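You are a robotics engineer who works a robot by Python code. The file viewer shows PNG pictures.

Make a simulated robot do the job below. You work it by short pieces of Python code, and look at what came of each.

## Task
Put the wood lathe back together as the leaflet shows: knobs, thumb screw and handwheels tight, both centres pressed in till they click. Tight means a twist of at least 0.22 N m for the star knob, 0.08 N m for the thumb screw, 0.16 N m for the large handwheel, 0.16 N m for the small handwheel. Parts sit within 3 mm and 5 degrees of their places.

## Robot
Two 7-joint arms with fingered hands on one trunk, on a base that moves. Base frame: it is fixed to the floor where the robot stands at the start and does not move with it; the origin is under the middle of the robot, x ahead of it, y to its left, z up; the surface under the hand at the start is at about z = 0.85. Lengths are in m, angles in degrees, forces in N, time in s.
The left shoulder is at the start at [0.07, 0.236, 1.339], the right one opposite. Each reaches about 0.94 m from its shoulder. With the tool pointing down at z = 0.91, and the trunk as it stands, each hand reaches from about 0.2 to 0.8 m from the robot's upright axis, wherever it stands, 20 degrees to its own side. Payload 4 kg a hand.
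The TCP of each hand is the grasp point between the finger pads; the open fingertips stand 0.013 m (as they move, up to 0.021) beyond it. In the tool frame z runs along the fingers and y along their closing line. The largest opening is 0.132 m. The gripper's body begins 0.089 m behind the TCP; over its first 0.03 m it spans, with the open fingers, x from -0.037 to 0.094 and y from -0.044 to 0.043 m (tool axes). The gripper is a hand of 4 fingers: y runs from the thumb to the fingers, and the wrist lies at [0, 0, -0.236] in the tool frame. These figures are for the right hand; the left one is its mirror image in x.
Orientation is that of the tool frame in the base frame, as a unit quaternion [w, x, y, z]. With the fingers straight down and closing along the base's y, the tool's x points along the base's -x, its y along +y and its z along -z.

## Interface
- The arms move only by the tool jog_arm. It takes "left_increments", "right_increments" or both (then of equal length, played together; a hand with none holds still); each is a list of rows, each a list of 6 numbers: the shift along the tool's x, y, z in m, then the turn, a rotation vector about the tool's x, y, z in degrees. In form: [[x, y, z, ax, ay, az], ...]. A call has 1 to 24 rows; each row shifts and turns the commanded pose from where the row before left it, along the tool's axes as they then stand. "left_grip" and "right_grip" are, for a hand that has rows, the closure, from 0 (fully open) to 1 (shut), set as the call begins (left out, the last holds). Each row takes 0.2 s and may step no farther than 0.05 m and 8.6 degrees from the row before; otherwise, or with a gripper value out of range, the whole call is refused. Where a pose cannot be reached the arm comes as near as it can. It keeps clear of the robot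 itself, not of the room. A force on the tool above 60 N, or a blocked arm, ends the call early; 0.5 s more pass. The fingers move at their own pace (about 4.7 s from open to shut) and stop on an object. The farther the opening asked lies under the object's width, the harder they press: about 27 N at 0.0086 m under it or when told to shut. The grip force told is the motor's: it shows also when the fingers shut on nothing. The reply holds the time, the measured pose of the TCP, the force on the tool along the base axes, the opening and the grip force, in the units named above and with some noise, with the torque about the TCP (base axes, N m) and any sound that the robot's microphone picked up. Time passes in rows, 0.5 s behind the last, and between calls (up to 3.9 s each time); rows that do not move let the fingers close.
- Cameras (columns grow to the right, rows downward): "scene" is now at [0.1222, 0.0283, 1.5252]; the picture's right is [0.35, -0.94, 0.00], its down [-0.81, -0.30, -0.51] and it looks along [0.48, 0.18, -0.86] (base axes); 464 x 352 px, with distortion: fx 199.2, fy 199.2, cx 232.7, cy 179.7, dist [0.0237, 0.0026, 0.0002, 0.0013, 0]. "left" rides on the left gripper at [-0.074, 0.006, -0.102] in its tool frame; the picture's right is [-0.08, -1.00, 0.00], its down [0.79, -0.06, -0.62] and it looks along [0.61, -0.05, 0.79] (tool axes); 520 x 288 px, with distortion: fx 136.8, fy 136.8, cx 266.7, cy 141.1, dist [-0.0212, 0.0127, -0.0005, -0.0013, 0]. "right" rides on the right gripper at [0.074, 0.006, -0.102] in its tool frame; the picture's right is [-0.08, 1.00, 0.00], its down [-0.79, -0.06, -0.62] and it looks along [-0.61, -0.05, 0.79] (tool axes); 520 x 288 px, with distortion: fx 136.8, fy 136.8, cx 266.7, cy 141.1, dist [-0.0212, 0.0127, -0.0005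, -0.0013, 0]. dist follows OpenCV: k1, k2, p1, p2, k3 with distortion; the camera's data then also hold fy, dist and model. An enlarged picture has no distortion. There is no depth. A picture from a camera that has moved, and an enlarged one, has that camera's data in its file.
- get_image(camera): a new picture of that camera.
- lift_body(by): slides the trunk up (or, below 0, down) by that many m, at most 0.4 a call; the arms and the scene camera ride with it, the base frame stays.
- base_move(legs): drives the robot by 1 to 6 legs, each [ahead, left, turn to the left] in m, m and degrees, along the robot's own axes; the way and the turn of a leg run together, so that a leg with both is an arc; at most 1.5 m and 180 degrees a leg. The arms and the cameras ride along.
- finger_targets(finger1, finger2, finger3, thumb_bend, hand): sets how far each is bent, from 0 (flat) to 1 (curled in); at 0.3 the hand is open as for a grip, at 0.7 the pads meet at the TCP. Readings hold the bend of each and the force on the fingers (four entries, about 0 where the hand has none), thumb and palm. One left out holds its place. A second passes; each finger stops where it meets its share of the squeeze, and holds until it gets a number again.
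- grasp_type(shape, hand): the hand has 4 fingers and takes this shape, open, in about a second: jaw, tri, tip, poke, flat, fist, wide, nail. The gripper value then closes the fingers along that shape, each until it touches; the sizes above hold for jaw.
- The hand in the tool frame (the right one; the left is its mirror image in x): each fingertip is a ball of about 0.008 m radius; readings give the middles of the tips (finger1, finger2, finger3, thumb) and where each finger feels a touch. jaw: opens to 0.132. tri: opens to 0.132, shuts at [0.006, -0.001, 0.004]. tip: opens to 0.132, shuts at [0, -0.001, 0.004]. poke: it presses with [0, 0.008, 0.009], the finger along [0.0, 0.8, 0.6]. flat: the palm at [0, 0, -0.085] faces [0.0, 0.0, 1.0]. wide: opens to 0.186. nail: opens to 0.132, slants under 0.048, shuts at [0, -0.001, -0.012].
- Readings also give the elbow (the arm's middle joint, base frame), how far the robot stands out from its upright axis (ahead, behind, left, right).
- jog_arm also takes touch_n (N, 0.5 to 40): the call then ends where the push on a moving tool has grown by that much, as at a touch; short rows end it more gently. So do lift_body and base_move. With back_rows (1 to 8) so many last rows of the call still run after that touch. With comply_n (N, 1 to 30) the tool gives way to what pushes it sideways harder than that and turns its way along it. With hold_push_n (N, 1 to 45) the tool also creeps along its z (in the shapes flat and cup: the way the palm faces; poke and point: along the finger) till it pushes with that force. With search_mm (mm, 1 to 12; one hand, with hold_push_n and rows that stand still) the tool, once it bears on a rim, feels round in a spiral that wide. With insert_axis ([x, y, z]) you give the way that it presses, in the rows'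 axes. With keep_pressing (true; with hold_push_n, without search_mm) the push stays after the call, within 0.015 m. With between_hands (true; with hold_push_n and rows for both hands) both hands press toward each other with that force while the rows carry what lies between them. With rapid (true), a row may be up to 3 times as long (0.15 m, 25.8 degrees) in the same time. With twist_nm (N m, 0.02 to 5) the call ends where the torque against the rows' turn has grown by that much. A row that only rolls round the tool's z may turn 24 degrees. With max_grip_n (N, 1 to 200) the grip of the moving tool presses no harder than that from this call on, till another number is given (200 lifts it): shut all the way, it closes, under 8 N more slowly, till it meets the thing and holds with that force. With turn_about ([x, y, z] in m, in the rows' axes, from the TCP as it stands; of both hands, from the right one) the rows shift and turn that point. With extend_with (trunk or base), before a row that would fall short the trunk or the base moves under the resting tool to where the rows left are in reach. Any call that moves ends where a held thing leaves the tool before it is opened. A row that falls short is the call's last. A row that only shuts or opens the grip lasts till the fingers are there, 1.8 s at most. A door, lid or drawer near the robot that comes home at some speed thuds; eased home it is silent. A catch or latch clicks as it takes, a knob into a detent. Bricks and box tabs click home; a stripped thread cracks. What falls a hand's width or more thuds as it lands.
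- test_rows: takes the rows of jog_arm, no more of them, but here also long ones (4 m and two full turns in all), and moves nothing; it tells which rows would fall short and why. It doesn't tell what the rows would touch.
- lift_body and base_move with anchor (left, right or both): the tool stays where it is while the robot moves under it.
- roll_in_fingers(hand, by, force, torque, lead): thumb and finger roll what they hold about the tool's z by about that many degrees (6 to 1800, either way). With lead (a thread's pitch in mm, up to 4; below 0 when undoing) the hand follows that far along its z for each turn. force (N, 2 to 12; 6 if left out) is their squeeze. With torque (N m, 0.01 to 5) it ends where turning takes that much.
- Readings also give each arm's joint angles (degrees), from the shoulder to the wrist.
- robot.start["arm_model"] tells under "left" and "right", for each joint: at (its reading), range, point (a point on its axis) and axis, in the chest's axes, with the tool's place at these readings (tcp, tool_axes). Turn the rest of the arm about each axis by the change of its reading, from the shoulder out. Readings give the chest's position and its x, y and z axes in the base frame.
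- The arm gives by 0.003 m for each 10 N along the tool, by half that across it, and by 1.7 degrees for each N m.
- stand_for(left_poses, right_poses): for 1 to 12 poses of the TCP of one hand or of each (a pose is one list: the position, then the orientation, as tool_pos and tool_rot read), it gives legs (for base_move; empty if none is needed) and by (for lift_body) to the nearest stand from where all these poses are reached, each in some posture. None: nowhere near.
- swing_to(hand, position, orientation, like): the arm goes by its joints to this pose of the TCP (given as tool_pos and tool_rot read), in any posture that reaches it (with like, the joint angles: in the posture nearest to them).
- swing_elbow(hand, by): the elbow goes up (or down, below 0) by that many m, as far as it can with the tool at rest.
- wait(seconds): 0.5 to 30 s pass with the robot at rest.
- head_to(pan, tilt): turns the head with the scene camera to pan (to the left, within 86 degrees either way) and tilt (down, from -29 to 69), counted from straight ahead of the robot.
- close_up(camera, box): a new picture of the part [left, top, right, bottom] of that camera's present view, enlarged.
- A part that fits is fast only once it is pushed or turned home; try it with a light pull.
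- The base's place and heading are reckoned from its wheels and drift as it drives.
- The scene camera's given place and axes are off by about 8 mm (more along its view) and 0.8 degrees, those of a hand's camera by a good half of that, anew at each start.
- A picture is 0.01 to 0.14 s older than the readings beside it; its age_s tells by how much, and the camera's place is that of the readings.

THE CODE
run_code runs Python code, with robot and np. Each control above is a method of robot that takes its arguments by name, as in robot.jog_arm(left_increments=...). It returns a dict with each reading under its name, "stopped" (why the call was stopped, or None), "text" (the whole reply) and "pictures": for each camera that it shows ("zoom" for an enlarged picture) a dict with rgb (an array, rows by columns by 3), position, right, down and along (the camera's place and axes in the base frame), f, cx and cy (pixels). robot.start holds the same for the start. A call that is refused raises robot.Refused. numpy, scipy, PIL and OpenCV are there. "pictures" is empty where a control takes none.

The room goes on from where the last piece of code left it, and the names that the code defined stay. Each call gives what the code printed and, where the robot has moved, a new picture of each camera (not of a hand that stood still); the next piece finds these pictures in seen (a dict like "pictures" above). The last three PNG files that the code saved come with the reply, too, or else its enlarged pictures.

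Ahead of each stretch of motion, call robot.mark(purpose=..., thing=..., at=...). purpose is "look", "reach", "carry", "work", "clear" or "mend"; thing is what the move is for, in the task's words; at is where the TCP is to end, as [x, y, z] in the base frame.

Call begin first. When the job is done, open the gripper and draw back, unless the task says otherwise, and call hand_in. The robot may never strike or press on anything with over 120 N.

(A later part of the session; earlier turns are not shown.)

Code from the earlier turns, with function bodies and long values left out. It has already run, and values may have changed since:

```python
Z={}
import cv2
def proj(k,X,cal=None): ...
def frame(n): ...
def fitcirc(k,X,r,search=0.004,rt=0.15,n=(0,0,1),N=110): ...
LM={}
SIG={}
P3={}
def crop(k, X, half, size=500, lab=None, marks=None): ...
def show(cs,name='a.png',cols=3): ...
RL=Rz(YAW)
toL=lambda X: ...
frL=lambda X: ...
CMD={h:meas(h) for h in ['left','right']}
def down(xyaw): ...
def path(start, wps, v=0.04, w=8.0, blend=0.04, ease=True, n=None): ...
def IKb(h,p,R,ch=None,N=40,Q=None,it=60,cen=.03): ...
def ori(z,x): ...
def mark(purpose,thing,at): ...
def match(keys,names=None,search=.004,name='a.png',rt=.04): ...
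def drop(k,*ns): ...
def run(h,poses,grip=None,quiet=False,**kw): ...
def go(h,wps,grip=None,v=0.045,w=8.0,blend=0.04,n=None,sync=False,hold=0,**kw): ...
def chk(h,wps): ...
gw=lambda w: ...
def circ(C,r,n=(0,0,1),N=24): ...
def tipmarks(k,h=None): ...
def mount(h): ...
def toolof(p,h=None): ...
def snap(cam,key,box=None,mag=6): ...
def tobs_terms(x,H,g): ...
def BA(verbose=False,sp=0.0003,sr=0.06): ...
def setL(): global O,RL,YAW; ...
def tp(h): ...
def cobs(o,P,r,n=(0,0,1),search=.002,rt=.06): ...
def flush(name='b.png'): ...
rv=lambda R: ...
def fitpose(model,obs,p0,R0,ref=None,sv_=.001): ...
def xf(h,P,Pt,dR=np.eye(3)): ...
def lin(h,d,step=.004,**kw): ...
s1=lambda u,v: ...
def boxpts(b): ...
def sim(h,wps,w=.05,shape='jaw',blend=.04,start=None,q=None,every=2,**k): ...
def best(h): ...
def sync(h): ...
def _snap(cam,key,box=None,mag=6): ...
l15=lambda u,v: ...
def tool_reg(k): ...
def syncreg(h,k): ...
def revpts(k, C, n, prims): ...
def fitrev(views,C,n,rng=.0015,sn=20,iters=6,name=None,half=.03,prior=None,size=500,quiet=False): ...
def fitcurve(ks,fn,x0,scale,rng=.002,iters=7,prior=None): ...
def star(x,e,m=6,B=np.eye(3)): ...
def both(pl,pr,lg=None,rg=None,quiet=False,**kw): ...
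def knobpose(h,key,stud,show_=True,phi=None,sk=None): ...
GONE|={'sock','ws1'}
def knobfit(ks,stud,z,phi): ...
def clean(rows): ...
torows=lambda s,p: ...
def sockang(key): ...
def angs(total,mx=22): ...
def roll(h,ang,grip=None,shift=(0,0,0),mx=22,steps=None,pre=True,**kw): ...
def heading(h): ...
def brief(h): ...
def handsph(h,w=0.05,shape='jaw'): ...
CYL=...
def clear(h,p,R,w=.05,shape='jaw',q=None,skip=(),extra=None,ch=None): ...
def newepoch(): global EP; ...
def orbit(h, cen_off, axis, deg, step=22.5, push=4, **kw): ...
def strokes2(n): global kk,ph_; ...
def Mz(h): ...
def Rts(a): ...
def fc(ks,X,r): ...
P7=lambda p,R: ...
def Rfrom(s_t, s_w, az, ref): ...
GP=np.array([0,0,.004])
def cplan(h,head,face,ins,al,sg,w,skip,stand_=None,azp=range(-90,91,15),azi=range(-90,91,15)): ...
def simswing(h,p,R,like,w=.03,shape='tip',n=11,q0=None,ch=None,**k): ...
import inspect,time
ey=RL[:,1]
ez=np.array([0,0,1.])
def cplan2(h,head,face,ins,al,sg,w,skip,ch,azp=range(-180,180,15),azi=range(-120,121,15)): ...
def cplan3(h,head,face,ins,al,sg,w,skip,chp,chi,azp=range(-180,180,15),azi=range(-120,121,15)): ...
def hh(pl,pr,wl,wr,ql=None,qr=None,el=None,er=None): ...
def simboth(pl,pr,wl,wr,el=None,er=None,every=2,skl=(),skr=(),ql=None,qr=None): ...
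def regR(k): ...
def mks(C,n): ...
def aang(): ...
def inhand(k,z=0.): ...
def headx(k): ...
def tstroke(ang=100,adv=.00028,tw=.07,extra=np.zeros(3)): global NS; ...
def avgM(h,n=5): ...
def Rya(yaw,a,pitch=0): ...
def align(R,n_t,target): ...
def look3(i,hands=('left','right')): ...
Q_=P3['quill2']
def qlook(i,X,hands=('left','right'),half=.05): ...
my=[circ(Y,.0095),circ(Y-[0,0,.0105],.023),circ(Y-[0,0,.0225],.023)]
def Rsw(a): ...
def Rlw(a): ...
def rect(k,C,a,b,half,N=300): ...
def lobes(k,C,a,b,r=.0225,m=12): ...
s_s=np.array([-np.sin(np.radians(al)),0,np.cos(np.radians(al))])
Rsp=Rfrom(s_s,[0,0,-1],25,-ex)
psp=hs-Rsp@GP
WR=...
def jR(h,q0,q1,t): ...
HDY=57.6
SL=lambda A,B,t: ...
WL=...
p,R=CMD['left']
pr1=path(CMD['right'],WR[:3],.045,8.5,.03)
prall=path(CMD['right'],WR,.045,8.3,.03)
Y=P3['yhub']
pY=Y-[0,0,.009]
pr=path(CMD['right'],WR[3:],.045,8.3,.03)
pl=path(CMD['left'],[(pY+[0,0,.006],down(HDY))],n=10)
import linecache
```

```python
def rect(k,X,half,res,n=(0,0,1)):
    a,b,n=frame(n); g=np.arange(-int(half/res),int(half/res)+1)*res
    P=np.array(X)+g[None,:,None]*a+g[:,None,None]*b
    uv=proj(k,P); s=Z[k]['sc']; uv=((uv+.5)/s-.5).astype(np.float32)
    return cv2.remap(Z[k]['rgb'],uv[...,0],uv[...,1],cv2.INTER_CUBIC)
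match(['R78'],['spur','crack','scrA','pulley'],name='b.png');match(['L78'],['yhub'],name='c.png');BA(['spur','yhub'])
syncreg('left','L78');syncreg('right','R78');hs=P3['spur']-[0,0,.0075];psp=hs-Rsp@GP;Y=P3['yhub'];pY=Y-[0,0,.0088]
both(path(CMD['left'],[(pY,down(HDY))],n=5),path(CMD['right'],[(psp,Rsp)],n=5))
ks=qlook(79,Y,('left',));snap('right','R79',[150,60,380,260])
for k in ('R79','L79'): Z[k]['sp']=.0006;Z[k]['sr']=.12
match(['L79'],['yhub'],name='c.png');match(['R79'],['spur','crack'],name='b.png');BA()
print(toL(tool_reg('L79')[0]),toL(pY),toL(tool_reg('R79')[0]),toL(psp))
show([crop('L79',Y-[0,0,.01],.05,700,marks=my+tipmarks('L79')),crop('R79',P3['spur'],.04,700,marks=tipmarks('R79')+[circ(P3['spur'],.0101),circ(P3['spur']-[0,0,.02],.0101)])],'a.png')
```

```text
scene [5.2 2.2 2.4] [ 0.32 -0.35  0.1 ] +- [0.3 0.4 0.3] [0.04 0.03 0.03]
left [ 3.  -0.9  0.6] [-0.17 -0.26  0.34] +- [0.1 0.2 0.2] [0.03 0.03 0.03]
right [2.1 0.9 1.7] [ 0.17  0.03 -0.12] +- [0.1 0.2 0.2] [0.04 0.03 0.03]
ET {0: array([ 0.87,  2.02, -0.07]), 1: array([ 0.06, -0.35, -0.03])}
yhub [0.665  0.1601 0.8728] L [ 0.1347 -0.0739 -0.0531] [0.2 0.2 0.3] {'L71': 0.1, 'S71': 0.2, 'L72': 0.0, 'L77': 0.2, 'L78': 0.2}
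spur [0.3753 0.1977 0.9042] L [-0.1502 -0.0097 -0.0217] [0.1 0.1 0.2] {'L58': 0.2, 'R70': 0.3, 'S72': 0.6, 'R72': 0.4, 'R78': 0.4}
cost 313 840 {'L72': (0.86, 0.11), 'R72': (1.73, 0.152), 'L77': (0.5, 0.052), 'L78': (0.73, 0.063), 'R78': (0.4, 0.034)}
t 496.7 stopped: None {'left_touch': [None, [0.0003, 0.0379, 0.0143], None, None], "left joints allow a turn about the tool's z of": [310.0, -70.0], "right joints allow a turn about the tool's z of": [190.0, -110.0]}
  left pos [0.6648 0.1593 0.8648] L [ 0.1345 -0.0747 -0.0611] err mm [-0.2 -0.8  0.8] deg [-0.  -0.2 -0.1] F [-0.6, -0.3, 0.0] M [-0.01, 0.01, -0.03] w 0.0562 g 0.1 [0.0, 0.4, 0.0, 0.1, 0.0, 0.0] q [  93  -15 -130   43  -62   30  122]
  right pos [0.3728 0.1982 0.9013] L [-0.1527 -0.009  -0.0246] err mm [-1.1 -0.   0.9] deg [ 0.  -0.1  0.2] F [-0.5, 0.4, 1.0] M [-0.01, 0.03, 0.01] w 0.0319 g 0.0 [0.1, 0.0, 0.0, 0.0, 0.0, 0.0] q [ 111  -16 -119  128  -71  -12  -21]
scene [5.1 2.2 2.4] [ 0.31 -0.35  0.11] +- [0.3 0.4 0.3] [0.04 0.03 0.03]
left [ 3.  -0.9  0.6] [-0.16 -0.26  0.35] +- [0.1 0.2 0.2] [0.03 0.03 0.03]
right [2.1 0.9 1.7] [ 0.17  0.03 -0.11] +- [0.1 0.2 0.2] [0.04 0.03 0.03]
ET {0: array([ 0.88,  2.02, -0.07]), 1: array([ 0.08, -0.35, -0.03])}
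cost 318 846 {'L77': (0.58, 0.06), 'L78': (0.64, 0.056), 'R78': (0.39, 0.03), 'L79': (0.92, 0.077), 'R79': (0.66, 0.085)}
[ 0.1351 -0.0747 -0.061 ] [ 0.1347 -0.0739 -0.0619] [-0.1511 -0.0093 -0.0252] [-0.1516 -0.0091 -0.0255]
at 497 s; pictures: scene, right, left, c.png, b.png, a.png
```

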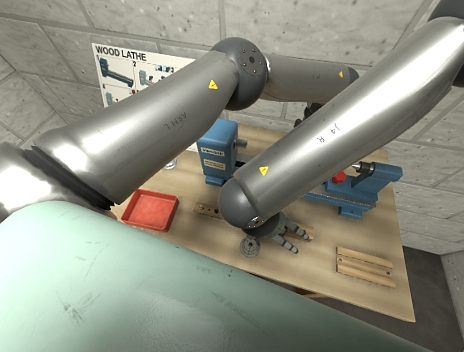

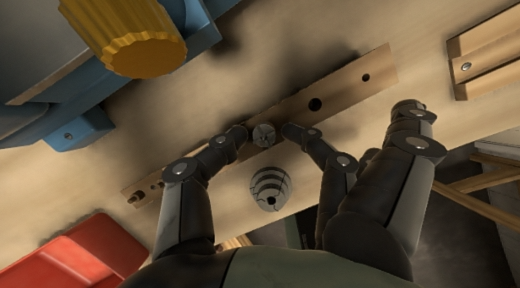

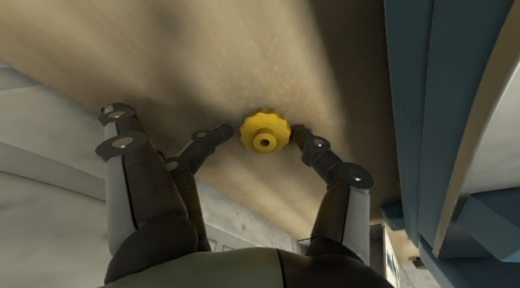

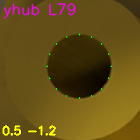

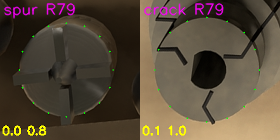

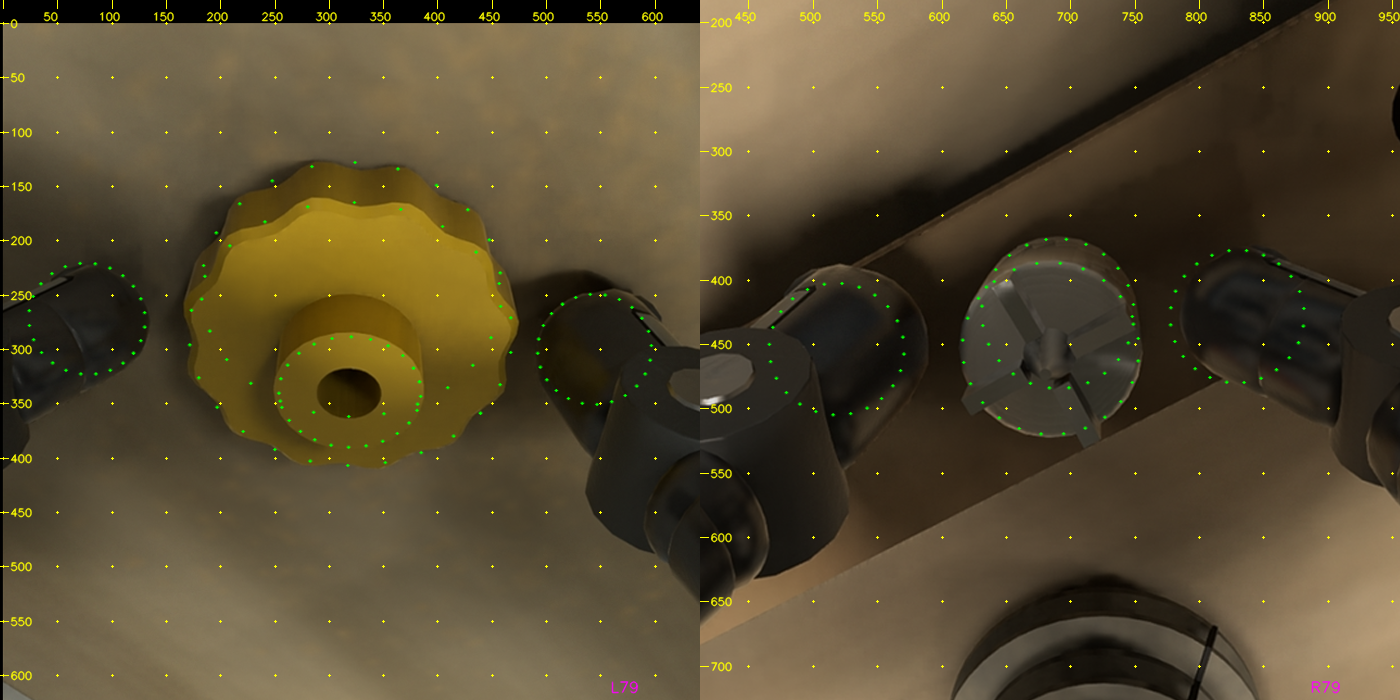

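```python
p,R=CMD['left'];a_=(p-ez*.0008+ey*.0005,R)
both([a_]*4,[CMD['right']]*4,lg=gw(.037),rg=1)
ks=qlook(80,Y,('left',));snap('right','R80',[150,60,380,260]);Z['R80']['sp']=.0006;Z['R80']['sr']=.12;match(['R80'],['crack'],name='b.png');BA()
show([crop('L80',Y-[0,0,.01],.05,700,marks=my+tipmarks('L80')),crop('R80',P3['spur'],.04,700,marks=tipmarks('R80')+[circ(P3['spur'],.0101),circ(P3['spur']-[0,0,.02],.0101)])],'a.png')
```

```text
t 498.8 stopped: None {'left_mean force': [-0.58, 0.21, 1.07], 'left_touch': [None, [0.0012, 0.0234, 0.005], None, [0.0004, -0.023, 0.003]], 'right_mean force': [-0.13, -0.02, -0.07], 'right_touch': [None, [0.0005, 0.0122, 0.0033], None, [0.0001, -0.0095, 0.0015]], "left joints allow a turn about the tool's z of": [310.0, -70.0], "right joints allow a turn about the tool's z of": [190.0, -110.0]}
  left pos [0.6643 0.1593 0.8646] L [ 0.134  -0.0747 -0.0613] err mm [-0.6 -1.3  1.4] deg [ 0.   0.  -0.1] F [-0.2, -0.5, 0.3] M [0.0, -0.05, -0.01] w 0.0416 g 15.9 [0.0, 16.5, 0.0, 0.1, 16.1, 0.0] q [  93  -15 -130   43  -62   31  122]
  right pos [0.3728 0.1982 0.9014] L [-0.1527 -0.009  -0.0245] err mm [-1.1 -0.   1. ] deg [ 0.  -0.1  0.2] F [0.5, 0.5, 0.3] M [0.0, -0.02, -0.02] w 0.0189 g 25.9 [0.0, 22.5, 0.0, 0.0, 22.5, 0.0] q [ 111  -16 -119  128  -71  -12  -21]
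scene [5.1 2.1 2.4] [ 0.31 -0.35  0.11] +- [0.3 0.4 0.3] [0.04 0.03 0.03]
left [ 3.  -0.9  0.6] [-0.16 -0.26  0.35] +- [0.1 0.2 0.2] [0.03 0.03 0.03]
right [2.2 0.9 1.7] [ 0.16  0.03 -0.11] +- [0.1 0.2 0.2] [0.04 0.03 0.03]
ET {0: array([ 0.88,  2.02, -0.07]), 1: array([ 0.08, -0.34, -0.04])}
cost 320 848 {'L78': (0.65, 0.056), 'R78': (0.41, 0.027), 'L79': (0.92, 0.077), 'R79': (0.63, 0.081), 'R80': (0.61, 0.076)}
at 499 s; pictures: scene, right, left, b.png, a.png
```

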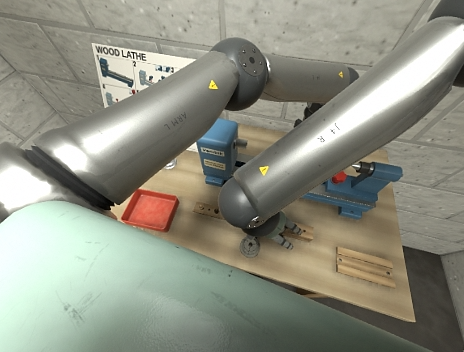

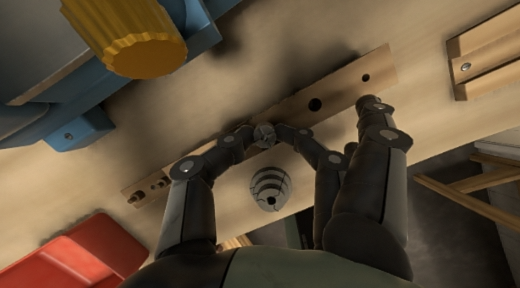

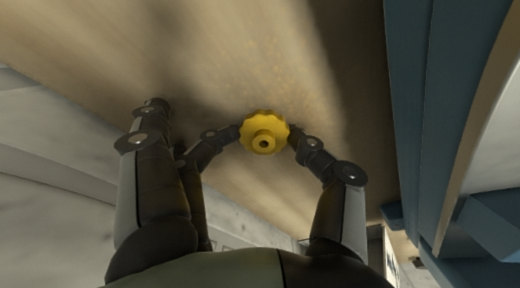

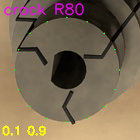

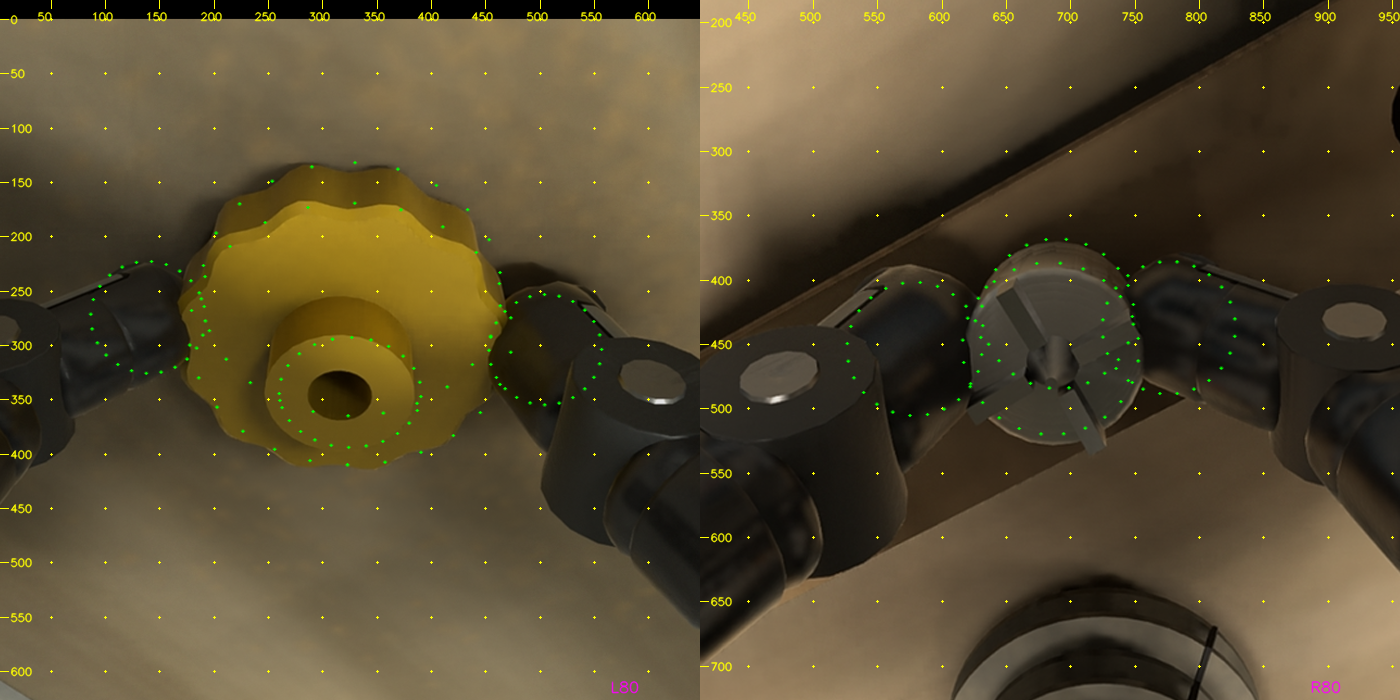

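```python
for n in ('spur','spurtip'): CYL.pop(n,None)
for n in ('spur','yhub','hole'): GONE.add(n) if isinstance(GONE,set) else GONE.append(n)
a_,b_=tool_reg('R80');HS=b_.T@(P3['spur']-a_);NS_=b_.T@np.array([0,0,-1.]);print(HS,NS_)
syncreg('right','R80');sync('left')
exs=np.array([[*(HS+NS_*s),r] for s,r in ((-.006,.008),(.01,.012),(.03,.006),(.04,.006))]);exy=np.array([[0,0,.004,.024]])
Rsi=Rfrom(s_s,ey,32,ez);psi=P3['nose']-ey*(.045+.012)-Rsi@HS
p,R=CMD['right']
pr=[(p+ez*z,R) for z in (.004,.012,.025,.042)]
WR=[(p+ez*.07,R),(frL([-.12,.0,.155]),SL(R,Rsi,.4)),(psi+ez*.05-ey*.005,Rsi),(psi,Rsi)];pr+=path(pr[-1],WR,.04,7,.03)
Rlh=ori([0,-1,0],[-np.sin(np.radians(38)),0,-np.cos(np.radians(38))]);plw=frL([.09,-.08,.36])
p,R=CMD['left']
pl=[(p+ez*z,R) for z in (.004,.012,.025,.045)]
WL=[(p+ez*.2,R),(plw,Rlh)];pl+=path(pl[-1],WL,.045,7.5,.06)
chk('left',WL);chk('right',WR);print(len(pl),len(pr))
ql,qr=simboth(pl,pr,.042,.019,exy,exs,every=2);print(ql.round(),qr.round())
```

```text
[ 0.0023  0.     -0.0029] [-0.378  -0.0005  0.9258]
left hand would fall short: row 2 (row 2: joint 5, 7 at its end (1 is at the shoulder); short by 0.025 m and 12.0 degrees; another posture of the arm reaches the last pose; with extend_with the robot looks for a place from which the rows are in reach)
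right hand would fall short: row 3, 4 (row 3: the arm would meet the other arm; short by 0.051 m and 30.0 degrees; another posture of the arm reaches the last pose; with extend_with the robot looks for a place from which the rows are in reach)
24 25
0 [ 0.135 -0.075 -0.057] 8 ('table', (-10, 74)) | [-0.151 -0.009 -0.021] 6 ('rack', (-6, 76)) hh 61
2 [ 0.135 -0.075 -0.036] 9 ('table', (11, 74)) | [-0.151 -0.009 -0.   ] 7 ('rack', (-1, 77)) hh 71
4 [ 0.135 -0.075  0.006] 10 ('wall', (34, 44)) | [-0.151 -0.009  0.033] 9 ('rack', (32, 77)) hh 85
6 [ 0.135 -0.075  0.086] 10 ('wall', (34, 44)) | [-0.144 -0.007  0.072] 13 ('tscrewhead', (30, 64)) hh 67
8 [ 0.132 -0.075  0.13 ] 12 ('wall', (33, 44)) | [-0.135 -0.004  0.104] 17 ('rest', (42, 65)) hh 60
10 [ 0.127 -0.076  0.174] 20 ('wall', (34, 44)) | [-0.126 -0.002  0.133] 21 ('rest', (46, 64)) hh 91
12 [ 0.12  -0.077  0.211] 25 ('wall', (39, 44)) | [-0.112  0.003  0.149] 25 ('rest', (48, 64)) hh 107
14 [ 0.114 -0.077  0.24 ] 21 ('wall', (43, 10)) | [-0.09   0.009  0.154] 31 ('rest', (44, 64)) hh 74
16 [ 0.108 -0.078  0.269] 14 ('wall', (50, 10)) | [-0.067  0.016  0.153] 36 ('rest', (36, 77)) hh 40
18 [ 0.103 -0.079  0.298] 6 ('wall', (57, 14)) | [-0.045  0.024  0.152] 40 ('rest', (39, 77)) hh 23
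20 [ 0.097 -0.079  0.327] -5 ('wall', (65, 14)) | [-0.02   0.032  0.151] 44 ('spindle', (42, 77)) hh 43
22 [ 0.091 -0.08   0.356] -44 ('head', (20, 90)) | [-0.001  0.039  0.135] 46 ('spindle', (24, 77)) hh 98
24 [ 0.09 -0.08  0.36] -51 ('head', (14, 90)) | [0.001 0.043 0.101] 49 ('spindle', (11, 77)) hh 117
[ 52.   7.  -3.  91. -84.   3. 172.] [ 78.  37. -94.  95. -26.  42.   0.]
at 499 s; pictures: scene
```

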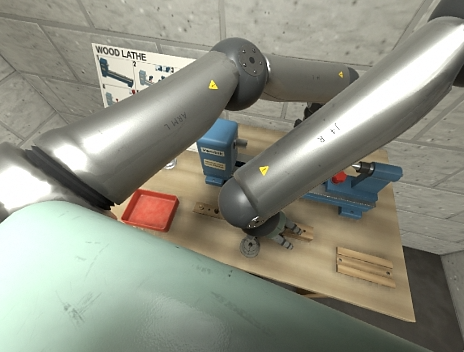

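```python
def RLH(az): return ori([0,-1,0],[-np.sin(np.radians(az)),0,-np.cos(np.radians(az))])
for P_ in ([.10,-.03,.32],[.08,-.08,.34],[0,-.1,.23],[0,-.16,.23],[.02,-.05,.23]):
    Q,mg,pts=IKb('left',frL(P_),RLH(75),Q=[[90,50,-95,115,-20,0,120]],it=60);print(P_,Q[0].round(),mg.round(),pts[0][3].round(2),clear('left',frL(P_),RLH(75),.042,'tip',Q[0])[0],end=' | ')
    Q,mg,pts=IKb('right',frL(P_),Rsw(0),Q=[qr],it=60);print(Q[0].round(),mg.round(),clear('right',frL(P_),Rsw(0),.056,'tip',Q[0])[0])
Rlh=RLH(75);plw=frL([.10,-.05,.33]);p,R=CMD['left']
pl=[(p+ez*z,R) for z in (.004,.012,.025,.045)]
WL=[(p+ez*.2,R),(plw,Rlh)];pl+=path(pl[-1],WL,.045,7.5,.06)
chk('left',WL);print(len(pl))
ql,qr=simboth(pl,[CMD['right']]*6+pr,.042,.019,exy,exs,every=2);print(ql.round(),qr.round())
```

```text
[0.1, -0.03, 0.32] [ 49.   8.   6.  90. -84.   1. 172.] [-227.] [0.38 0.49 1.07] ('head', (23, 75)) | [ 82.  45. -80.  89. -11.  51.  -9.] [55.] ('wall', (105, 70))
[0.08, -0.08, 0.34] [ 49.   0.   5.  94. -84.  -6. 172.] [-242.] [0.39 0.44 1.07] ('head', (2, 75)) | [ 83.  52. -79.  92. -12.  55.  -7.] [52.] ('wall', (125, 70))
[0, -0.1, 0.23] [ 27.  -2.   2. 109. -84.  -6. 172.] [-203.] [0.29 0.43 0.97] ('head', (-11, 79)) | [ 72.  63. -84. 106.  -7.  52. -17.] [38.] ('barrel', (20, 11))
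[0, -0.16, 0.23] [ 28. -11.   1. 104. -84. -16. 172.] [-174.] [0.29 0.37 0.98] ('head', (-17, 79)) | [ 73.  68. -84. 102.  -7.  61. -18.] [42.] ('barrel', (14, 11))
[0.02, -0.05, 0.23] [ 29.   6.   5. 107. -84.   2. 172.] [-207.] [0.3  0.47 0.98] ('head', (8, 78)) | [ 73.  56. -84. 104.  -7.  47. -17.] [40.] ('livecone', (34, 11))
left hand would fall short: row 2 (row 2: joint 5, 7 at its end (1 is at the shoulder); short by 0.056 m and 37.0 degrees; another posture of the arm reaches the last pose; with extend_with the robot looks for a place from which the rows are in reach)
27
0 [ 0.135 -0.075 -0.057] 8 ('table', (-10, 74)) | [-0.151 -0.009 -0.025] 6 ('rack', (-6, 76)) hh 60
2 [ 0.135 -0.075 -0.036] 9 ('table', (11, 74)) | [-0.151 -0.009 -0.025] 6 ('rack', (-6, 76)) hh 67
4 [ 0.135 -0.075  0.006] 10 ('wall', (34, 44)) | [-0.151 -0.009 -0.025] 6 ('rack', (-6, 76)) hh 73
6 [ 0.135 -0.075  0.084] 10 ('wall', (34, 44)) | [-0.151 -0.009 -0.021] 6 ('rack', (-6, 76)) hh 70
8 [ 0.133 -0.074  0.119] 10 ('wall', (31, 44)) | [-0.151 -0.009 -0.   ] 7 ('rack', (-1, 77)) hh 81
10 [ 0.13  -0.072  0.153] 9 ('wall', (30, 44)) | [-0.151 -0.009  0.033] 9 ('rack', (32, 77)) hh 104
12 [ 0.126 -0.069  0.187] 11 ('wall', (19, 10)) | [-0.144 -0.007  0.072] 13 ('tscrewhead', (30, 64)) hh 109
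14 [ 0.121 -0.066  0.212] 18 ('wall', (7, 10)) | [-0.135 -0.004  0.104] 17 ('rest', (42, 65)) hh 127
16 [ 0.118 -0.063  0.233] 15 ('wall', (5, 10)) | [-0.126 -0.002  0.133] 21 ('rest', (46, 64)) hh 137
18 [ 0.114 -0.06   0.254] 9 ('wall', (13, 10)) | [-0.112  0.003  0.149] 25 ('rest', (48, 64)) hh 114
20 [ 0.11  -0.057  0.274] -4 ('wall', (31, 10)) | [-0.09   0.009  0.154] 31 ('rest', (44, 64)) hh 75
22 [ 0.106 -0.055  0.295] -99 ('wall', (55, 11)) | [-0.067  0.016  0.153] 36 ('rest', (36, 77)) hh 47
24 [ 0.102 -0.052  0.316] -184 ('head', (25, 90)) | [-0.045  0.024  0.152] 40 ('rest', (39, 77)) hh 46
26 [ 0.1  -0.05  0.33] -231 ('head', (9, 76)) | [-0.02   0.032  0.151] 44 ('spindle', (42, 77)) hh 34
28 [ 0.1  -0.05  0.33] -231 ('head', (9, 76)) | [-0.001  0.039  0.135] 46 ('spindle', (24, 77)) hh 47
30 [ 0.1  -0.05  0.33] -231 ('head', (9, 76)) | [0.001 0.043 0.101] 49 ('spindle', (11, 77)) hh 69
[ 50.   4.   7.  89. -84.  -3. 172.] [ 78.  37. -94.  95. -26.  42.   0.]
at 499 s; pictures: scene
```

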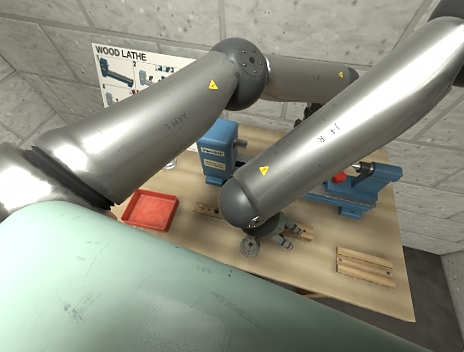

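```python
for P_ in ([.10,-.03,.32],[.08,-.08,.34],[0,-.1,.23],[0,-.16,.23],[.02,-.05,.23]):
    Q,mg,pts=IKb('left',frL(P_),RLH(-50),Q=[[90,50,-95,115,-20,0,120]],it=60);print(P_,Q[0].round(),mg.round(),pts[0][3].round(2),clear('left',frL(P_),RLH(-50),.042,'tip',Q[0])[0])
Rlh=RLH(-50);plw=frL([.09,-.06,.33]);p,R=CMD['left']
pl=[(p+ez*z,R) for z in (.004,.012,.025,.045)]
WL=[(p+ez*.17,R),(plw,Rlh)];pl+=path(pl[-1],WL,.045,7.5,.06)
chk('left',WL);print(len(pl))
ql,qr=simboth(pl,[CMD['right']]*3+pr,.042,.019,exy,exs,every=2);print(ql.round(),qr.round())
```

```text
[0.1, -0.03, 0.32] [ 81.  51. -80. 100.  -7.  36. 124.] [44.] [0.34 0.68 1.24] ('wall', (80, 44))
[0.08, -0.08, 0.34] [ 82.  46. -79. 103.  -8.  28. 126.] [41.] [0.36 0.66 1.24] ('wall', (100, 44))
[0, -0.1, 0.23] [ 72.  49. -87. 115.  -0.  18. 114.] [29.] [0.34 0.67 1.19] ('head', (40, 10))
[0, -0.16, 0.23] [ 72.  39. -87. 111.  -1.  13. 114.] [33.] [0.38 0.63 1.18] ('head', (45, 81))
[0.02, -0.05, 0.23] [ 73.  55. -87. 114.  -0.  26. 115.] [30.] [0.32 0.7  1.2 ] ('head', (40, 10))
every row is in reach
21
0 [ 0.135 -0.075 -0.057] 8 ('table', (-10, 74)) | [-0.151 -0.009 -0.025] 6 ('rack', (-6, 76)) hh 60
2 [ 0.135 -0.075 -0.036] 9 ('table', (11, 74)) | [-0.151 -0.009 -0.025] 6 ('rack', (-6, 76)) hh 67
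4 [ 0.135 -0.075  0.005] 10 ('wall', (34, 44)) | [-0.151 -0.009 -0.013] 7 ('rack', (-6, 77)) hh 75
6 [ 0.134 -0.075  0.073] 10 ('wall', (35, 44)) | [-0.151 -0.009  0.017] 8 ('rack', (16, 77)) hh 82
8 [ 0.13  -0.074  0.122] 23 ('wall', (40, 44)) | [-0.149 -0.009  0.049] 12 ('tscrewhead', (33, 64)) hh 137
10 [ 0.122 -0.071  0.17 ] 31 ('wall', (50, 44)) | [-0.139 -0.006  0.088] 15 ('tscrewhead', (34, 64)) hh 148
12 [ 0.115 -0.069  0.204] 38 ('wall', (58, 44)) | [-0.13  -0.003  0.119] 19 ('rest', (42, 64)) hh 125
14 [ 0.108 -0.066  0.239] 44 ('wall', (67, 44)) | [-0.12   0.     0.143] 23 ('rest', (48, 64)) hh 78
16 [ 0.101 -0.064  0.273] 45 ('wall', (76, 44)) | [-0.102  0.006  0.153] 28 ('rest', (47, 64)) hh 62
18 [ 0.095 -0.062  0.308] 43 ('wall', (85, 44)) | [-0.079  0.013  0.154] 34 ('rest', (39, 77)) hh 46
20 [ 0.09 -0.06  0.33] 42 ('wall', (90, 44)) | [-0.056  0.02   0.153] 38 ('rest', (36, 77)) hh 30
22 [ 0.09 -0.06  0.33] 42 ('wall', (90, 44)) | [-0.034  0.027  0.152] 42 ('rest', (45, 77)) hh 40
24 [ 0.09 -0.06  0.33] 42 ('wall', (90, 44)) | [-0.007  0.036  0.145] 46 ('spindle', (33, 77)) hh 64
26 [ 0.09 -0.06  0.33] 42 ('wall', (90, 44)) | [0.001 0.042 0.113] 48 ('spindle', (12, 77)) hh 96
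27 [ 0.09 -0.06  0.33] 42 ('wall', (90, 44)) | [0.001 0.043 0.101] 49 ('spindle', (11, 77)) hh 105
[ 79.  48. -75. 101. -12.  31. 123.] [ 78.  37. -94.  95. -26.  42.   0.]
at 499 s; pictures: scene
```

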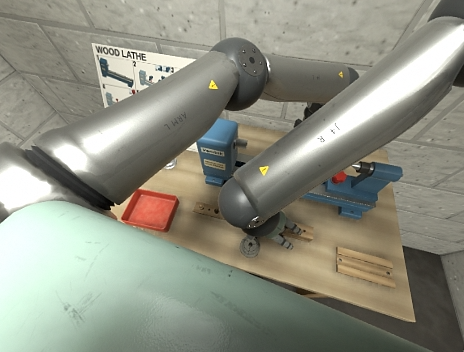

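```python
plw=frL([.115,-.06,.345]);p,R=CMD['left']
pl=[(p+ez*z,R) for z in (.003,.01,.023,.045)]
WL=[(p+ez*.17,R),(plw,Rlh)];pl+=path(pl[-1],WL,.045,7.5,.06)
prr=[CMD['right']]*3+pr
mark('carry','spur centre',psi+ey*.037)
both(pl,prr)
ks=look3(81);match(['S81','R81'],['scrA','scrB','scrC','scrD','crack','pulley','nose','mnut'],name='b.png')
a_,b_=tool_reg('R81');C=a_+b_@HS;n=b_@NS_;N_=P3['nose']
def msp(C,n): return [circ(C,.0101,n),circ(C+n*.02,.0101,n),circ(C+n*.045,.005,n),C-n*.012,circ(N_,.013,ey)]
show([crop(k,C+n*.025,.045,700,marks=msp(C,n)) for k in ('S81','R81')],'a.png')
```

```text
t 506.0 stopped: None {'left_touch': [None, [0.0006, 0.0229, 0.0059], None, [0.0012, -0.0232, 0.0026]], 'right_touch': [None, [-0.0002, 0.0106, 0.0037], None, [0.0002, -0.0101, 0.0022]], "left joints allow a turn about the tool's z of": [330.0, -80.0], "right joints allow a turn about the tool's z of": [200.0, -200.0]}
  left pos [0.6454 0.1735 1.2699] L [ 0.1165 -0.0588  0.344 ] err mm [ 1.3  1.4 -1. ] deg [-0.1  0.2 -0. ] F [-0.5, -0.3, -0.1] M [0.01, -0.02, -0.01] w 0.0418 g 15.6 [0.0, 14.1, 0.0, 0.1, 14.6, 0.1] q [ 82  45 -76  96 -12  34 124]
  right pos [0.5214 0.2641 1.0264] L [0.0013 0.0429 0.1005] err mm [ 0.8  0.1 -0.2] deg [ 0.1  0.4 -0.4] F [-0.4, 1.0, -1.2] M [-0.01, -0.01, 0.0] w 0.0189 g 26.1 [0.1, 22.6, 0.1, 0.0, 22.9, 0.1] q [ 75  38 -90  95 -30  41  -2]
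at 506 s; pictures: scene, right, left, b.png, a.png
```

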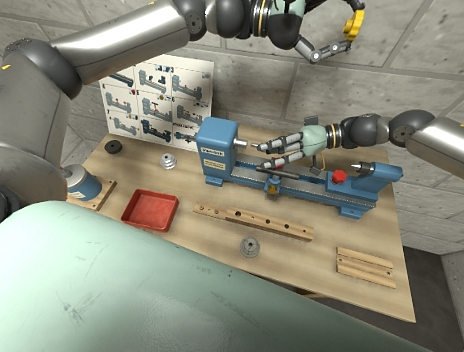

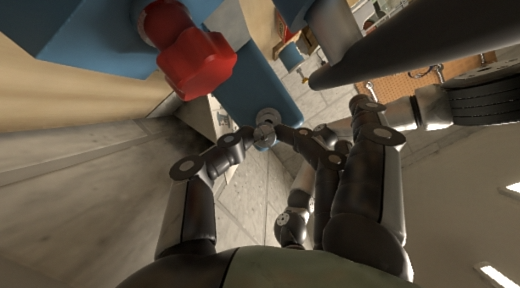

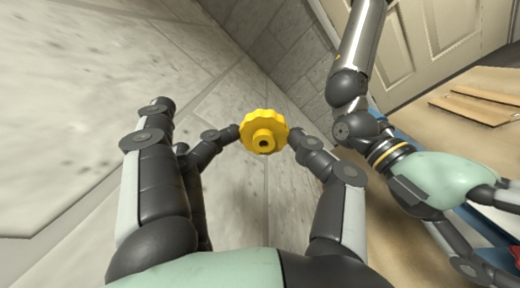

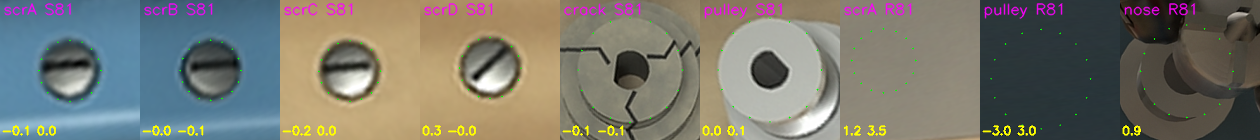

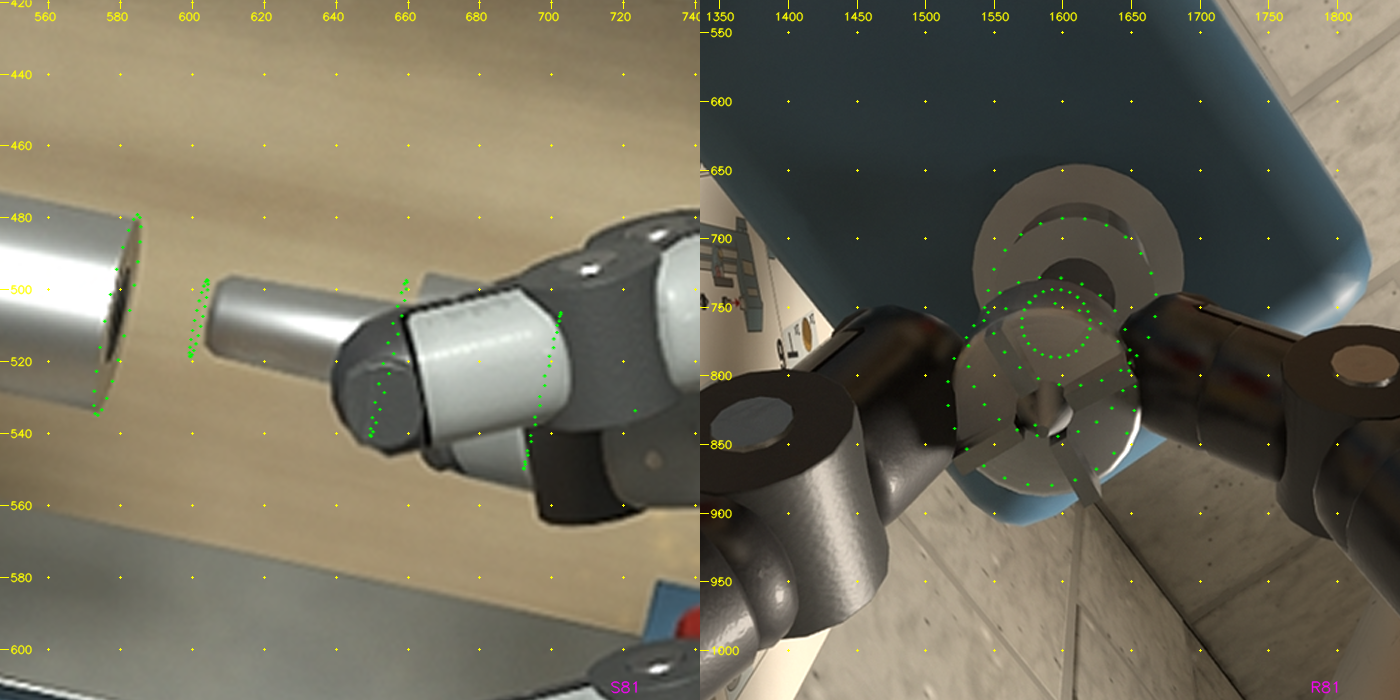

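```python
drop('R81','scrA','pulley');BA(['nose']);N_=P3['nose']
a_,b_=tool_reg('R81');C=a_+b_@(HS+[-.0006,.0006,0])-ey*.0012;n=b_@NS_
VSs=[('l',.027,.040,.0055),('c',.0442,.0042,1)];VRs=[('c',0,.0102),('c',.02,.0102,1)]
C,n=fitrev({'S81':VSs,'R81':VRs},C,n,rng=.0008,sn=4)
def blades(C,n): return [circ(C-n*.0085,.0105,n,48)]
show([crop('S81',C+n*.04,.025,750,marks=msp(C,n)),crop('R81',C,.018,750,marks=msp(C,n))],'a.png');print(toL(C+n*.044),toL(N_),b_.T@n,b_.T@(C-a_))
show([crop(k,P3['spur'],.018,750,marks=[circ(P3['spur'],.0101),circ(P3['spur']-[0,0,.02],.0101),P3['spur']+[0,0,.012]]) for k in ('R79','R80')],'b.png')
```

```text
scene [5.1 2.2 2.5] [ 0.31 -0.35  0.1 ] +- [0.3 0.4 0.3] [0.04 0.03 0.03]
left [ 3.  -0.9  0.6] [-0.16 -0.26  0.34] +- [0.1 0.2 0.2] [0.03 0.03 0.03]
right [2.2 0.9 1.7] [ 0.16  0.03 -0.11] +- [0.1 0.2 0.2] [0.04 0.03 0.03]
ET {0: array([ 0.85,  2.03, -0.07]), 1: array([ 0.05, -0.34, -0.03])}
nose [0.5151 0.3171 1.0257] L [-0.      0.0963  0.0998] [0.2 0.2 0.2] {'S0': 0.5, 'L29': 0.1, 'R70': 0.3, 'R72': 0.3, 'R81': 0.1}
cost 322 862 {'L79': (0.94, 0.079), 'R79': (0.64, 0.083), 'R80': (0.62, 0.078), 'S81': (0.07, 0.001), 'R81': (0.55, 0.068)}
fitrev L [0.0026 0.0404 0.1003] nL [ 0.021  1.    -0.016] rms 0.33 [52, 49]
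[0.0036 0.0844 0.0997] [-0.      0.0963  0.0998] [-0.3662 -0.0212  0.9303] [ 0.0019  0.0003 -0.0036]
at 506 s; pictures: a.png, b.png
```

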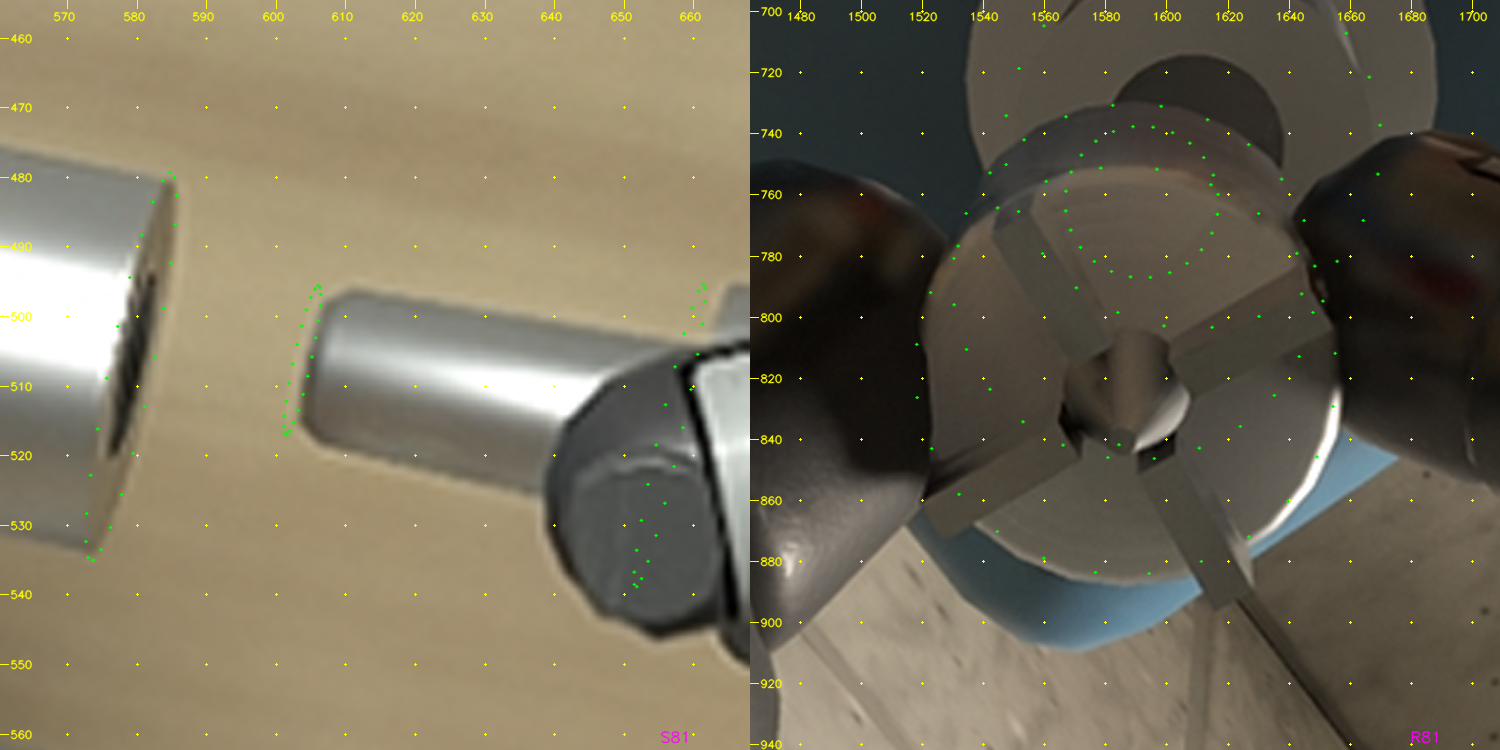

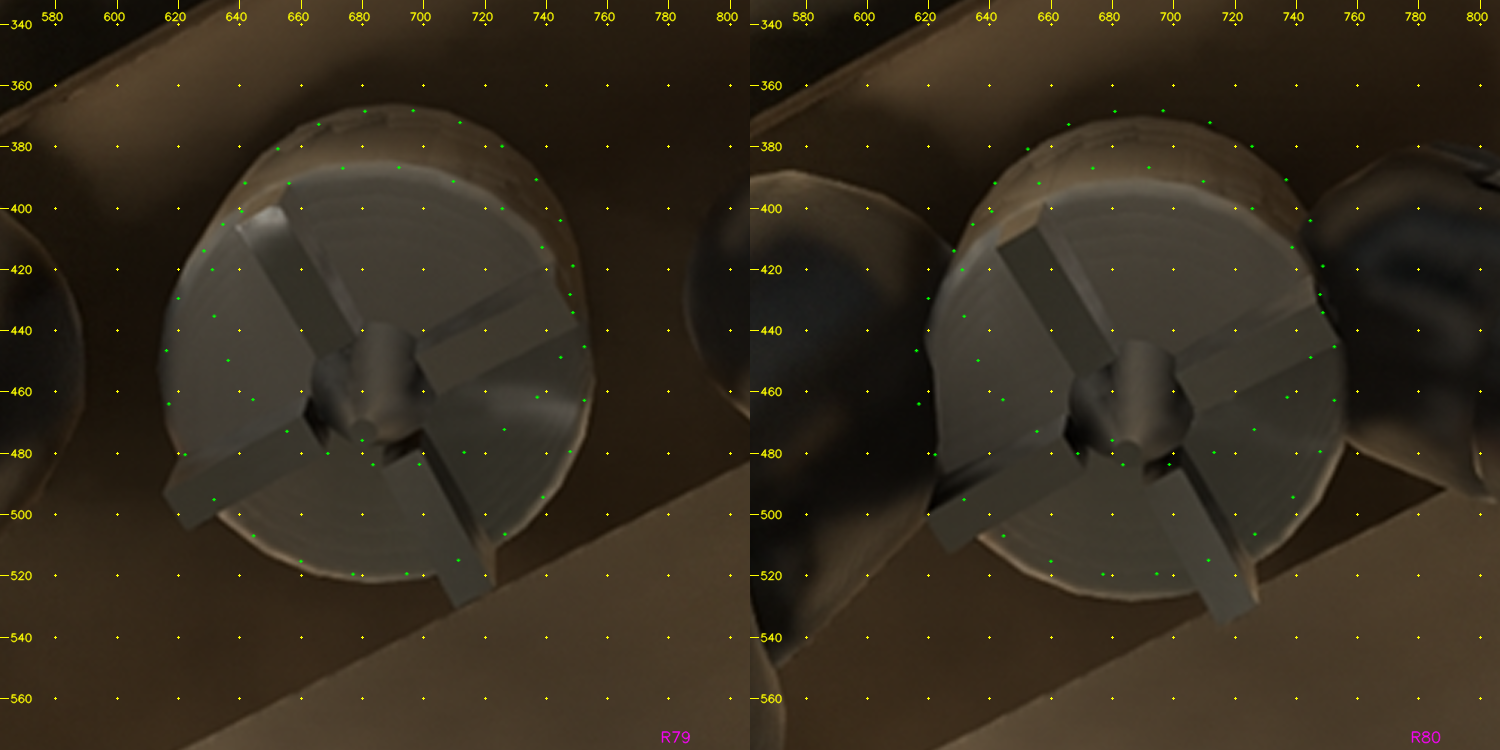

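```python
VSs=[('l',.027,.033,.0057),('l',.034,.041,.0054),('c',.045,.004,1)];VRs=[('c',0,.0105),('c',.02,.0105,1)]
def pri(k,uv): return lambda C,n:(proj(k,C-n*.0113)-uv)*4
C,n=fitrev({'S81':VSs,'R81':VRs},C-ey*.001,n,rng=.0008,sn=4,prior=pri('R81',[1587,842.7]),name='b.png',half=.05)
HS=b_.T@(C-a_);NS_=b_.T@n;print(toL(C+n*.045),HS,NS_)
Rn=align(b_,NS_,ey);pn=N_-ey*(.045+.002)-Rn@HS;CMD['right']=(a_,b_)
go('right',[(pn,Rn)],n=3)
ks=qlook(82,N_-ey*.02,('right',),half=.06);Z['S82']['d']=Z['S81']['d'].copy();Z['R82']['sp']=.0006;Z['R82']['sr']=.12;match(['R82'],['nose'],name='c.png',search=.002);BA()
a_,b_=tool_reg('R82');C=a_+b_@HS;n=b_@NS_;print(toL(C+n*.045),n@RL,toL(N_))
show([crop('S82',C+n*.04,.025,750,marks=msp(C,n)),crop('R82',C,.025,750,marks=msp(C,n))],'a.png')
```

```text
fitrev L [0.0025 0.0397 0.1006] nL [ 0.027  0.999 -0.02 ] rms 0.3 [80, 38]
[0.0037 0.0846 0.0997] [ 0.0021  0.0006 -0.0044] [-0.3654 -0.0283  0.9304]
t 506.8 stopped: None {'left_touch': [None, [0.0008, 0.0224, 0.0047], None, [0.0021, -0.0231, 0.0033]], 'right_touch': [None, [0.0001, 0.0098, 0.0037], None, [-0.0009, -0.0099, 0.0014]], "right joints allow a turn about the tool's z of": [200.0, -200.0]}
  right pos [0.5182 0.2736 1.0245] L [-0.001   0.0526  0.0986] err mm [-1.4 -1.6 -1.2] deg [0.  0.1 0.3] F [-0.7, 0.3, -1.1] M [0.0, 0.02, 0.0] w 0.0192 g 26.3 [0.0, 22.9, 0.0, 0.0, 23.2, 0.0] q [ 75  36 -90  93 -29  43  -2]
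scene [5.1 2.2 2.5] [ 0.31 -0.35  0.1 ] +- [0.3 0.4 0.3] [0.04 0.03 0.03]
left [ 3.  -0.9  0.7] [-0.17 -0.26  0.34] +- [0.1 0.2 0.2] [0.03 0.03 0.03]
right [2.2 0.9 1.7] [ 0.17  0.03 -0.12] +- [0.1 0.2 0.2] [0.04 0.03 0.03]
ET {0: array([ 0.84,  2.03, -0.07]), 1: array([ 0.05, -0.33, -0.03])}
cost 327 864 {'R79': (0.63, 0.082), 'R80': (0.62, 0.077), 'S81': (0.07, 0.001), 'R81': (0.52, 0.063), 'R82': (1.16, 0.136)}
[-0.0006  0.093   0.1003] [-0.006   1.      0.0021] [-0.      0.0963  0.0998]
at 507 s; pictures: scene, right, b.png, c.png, a.png
```

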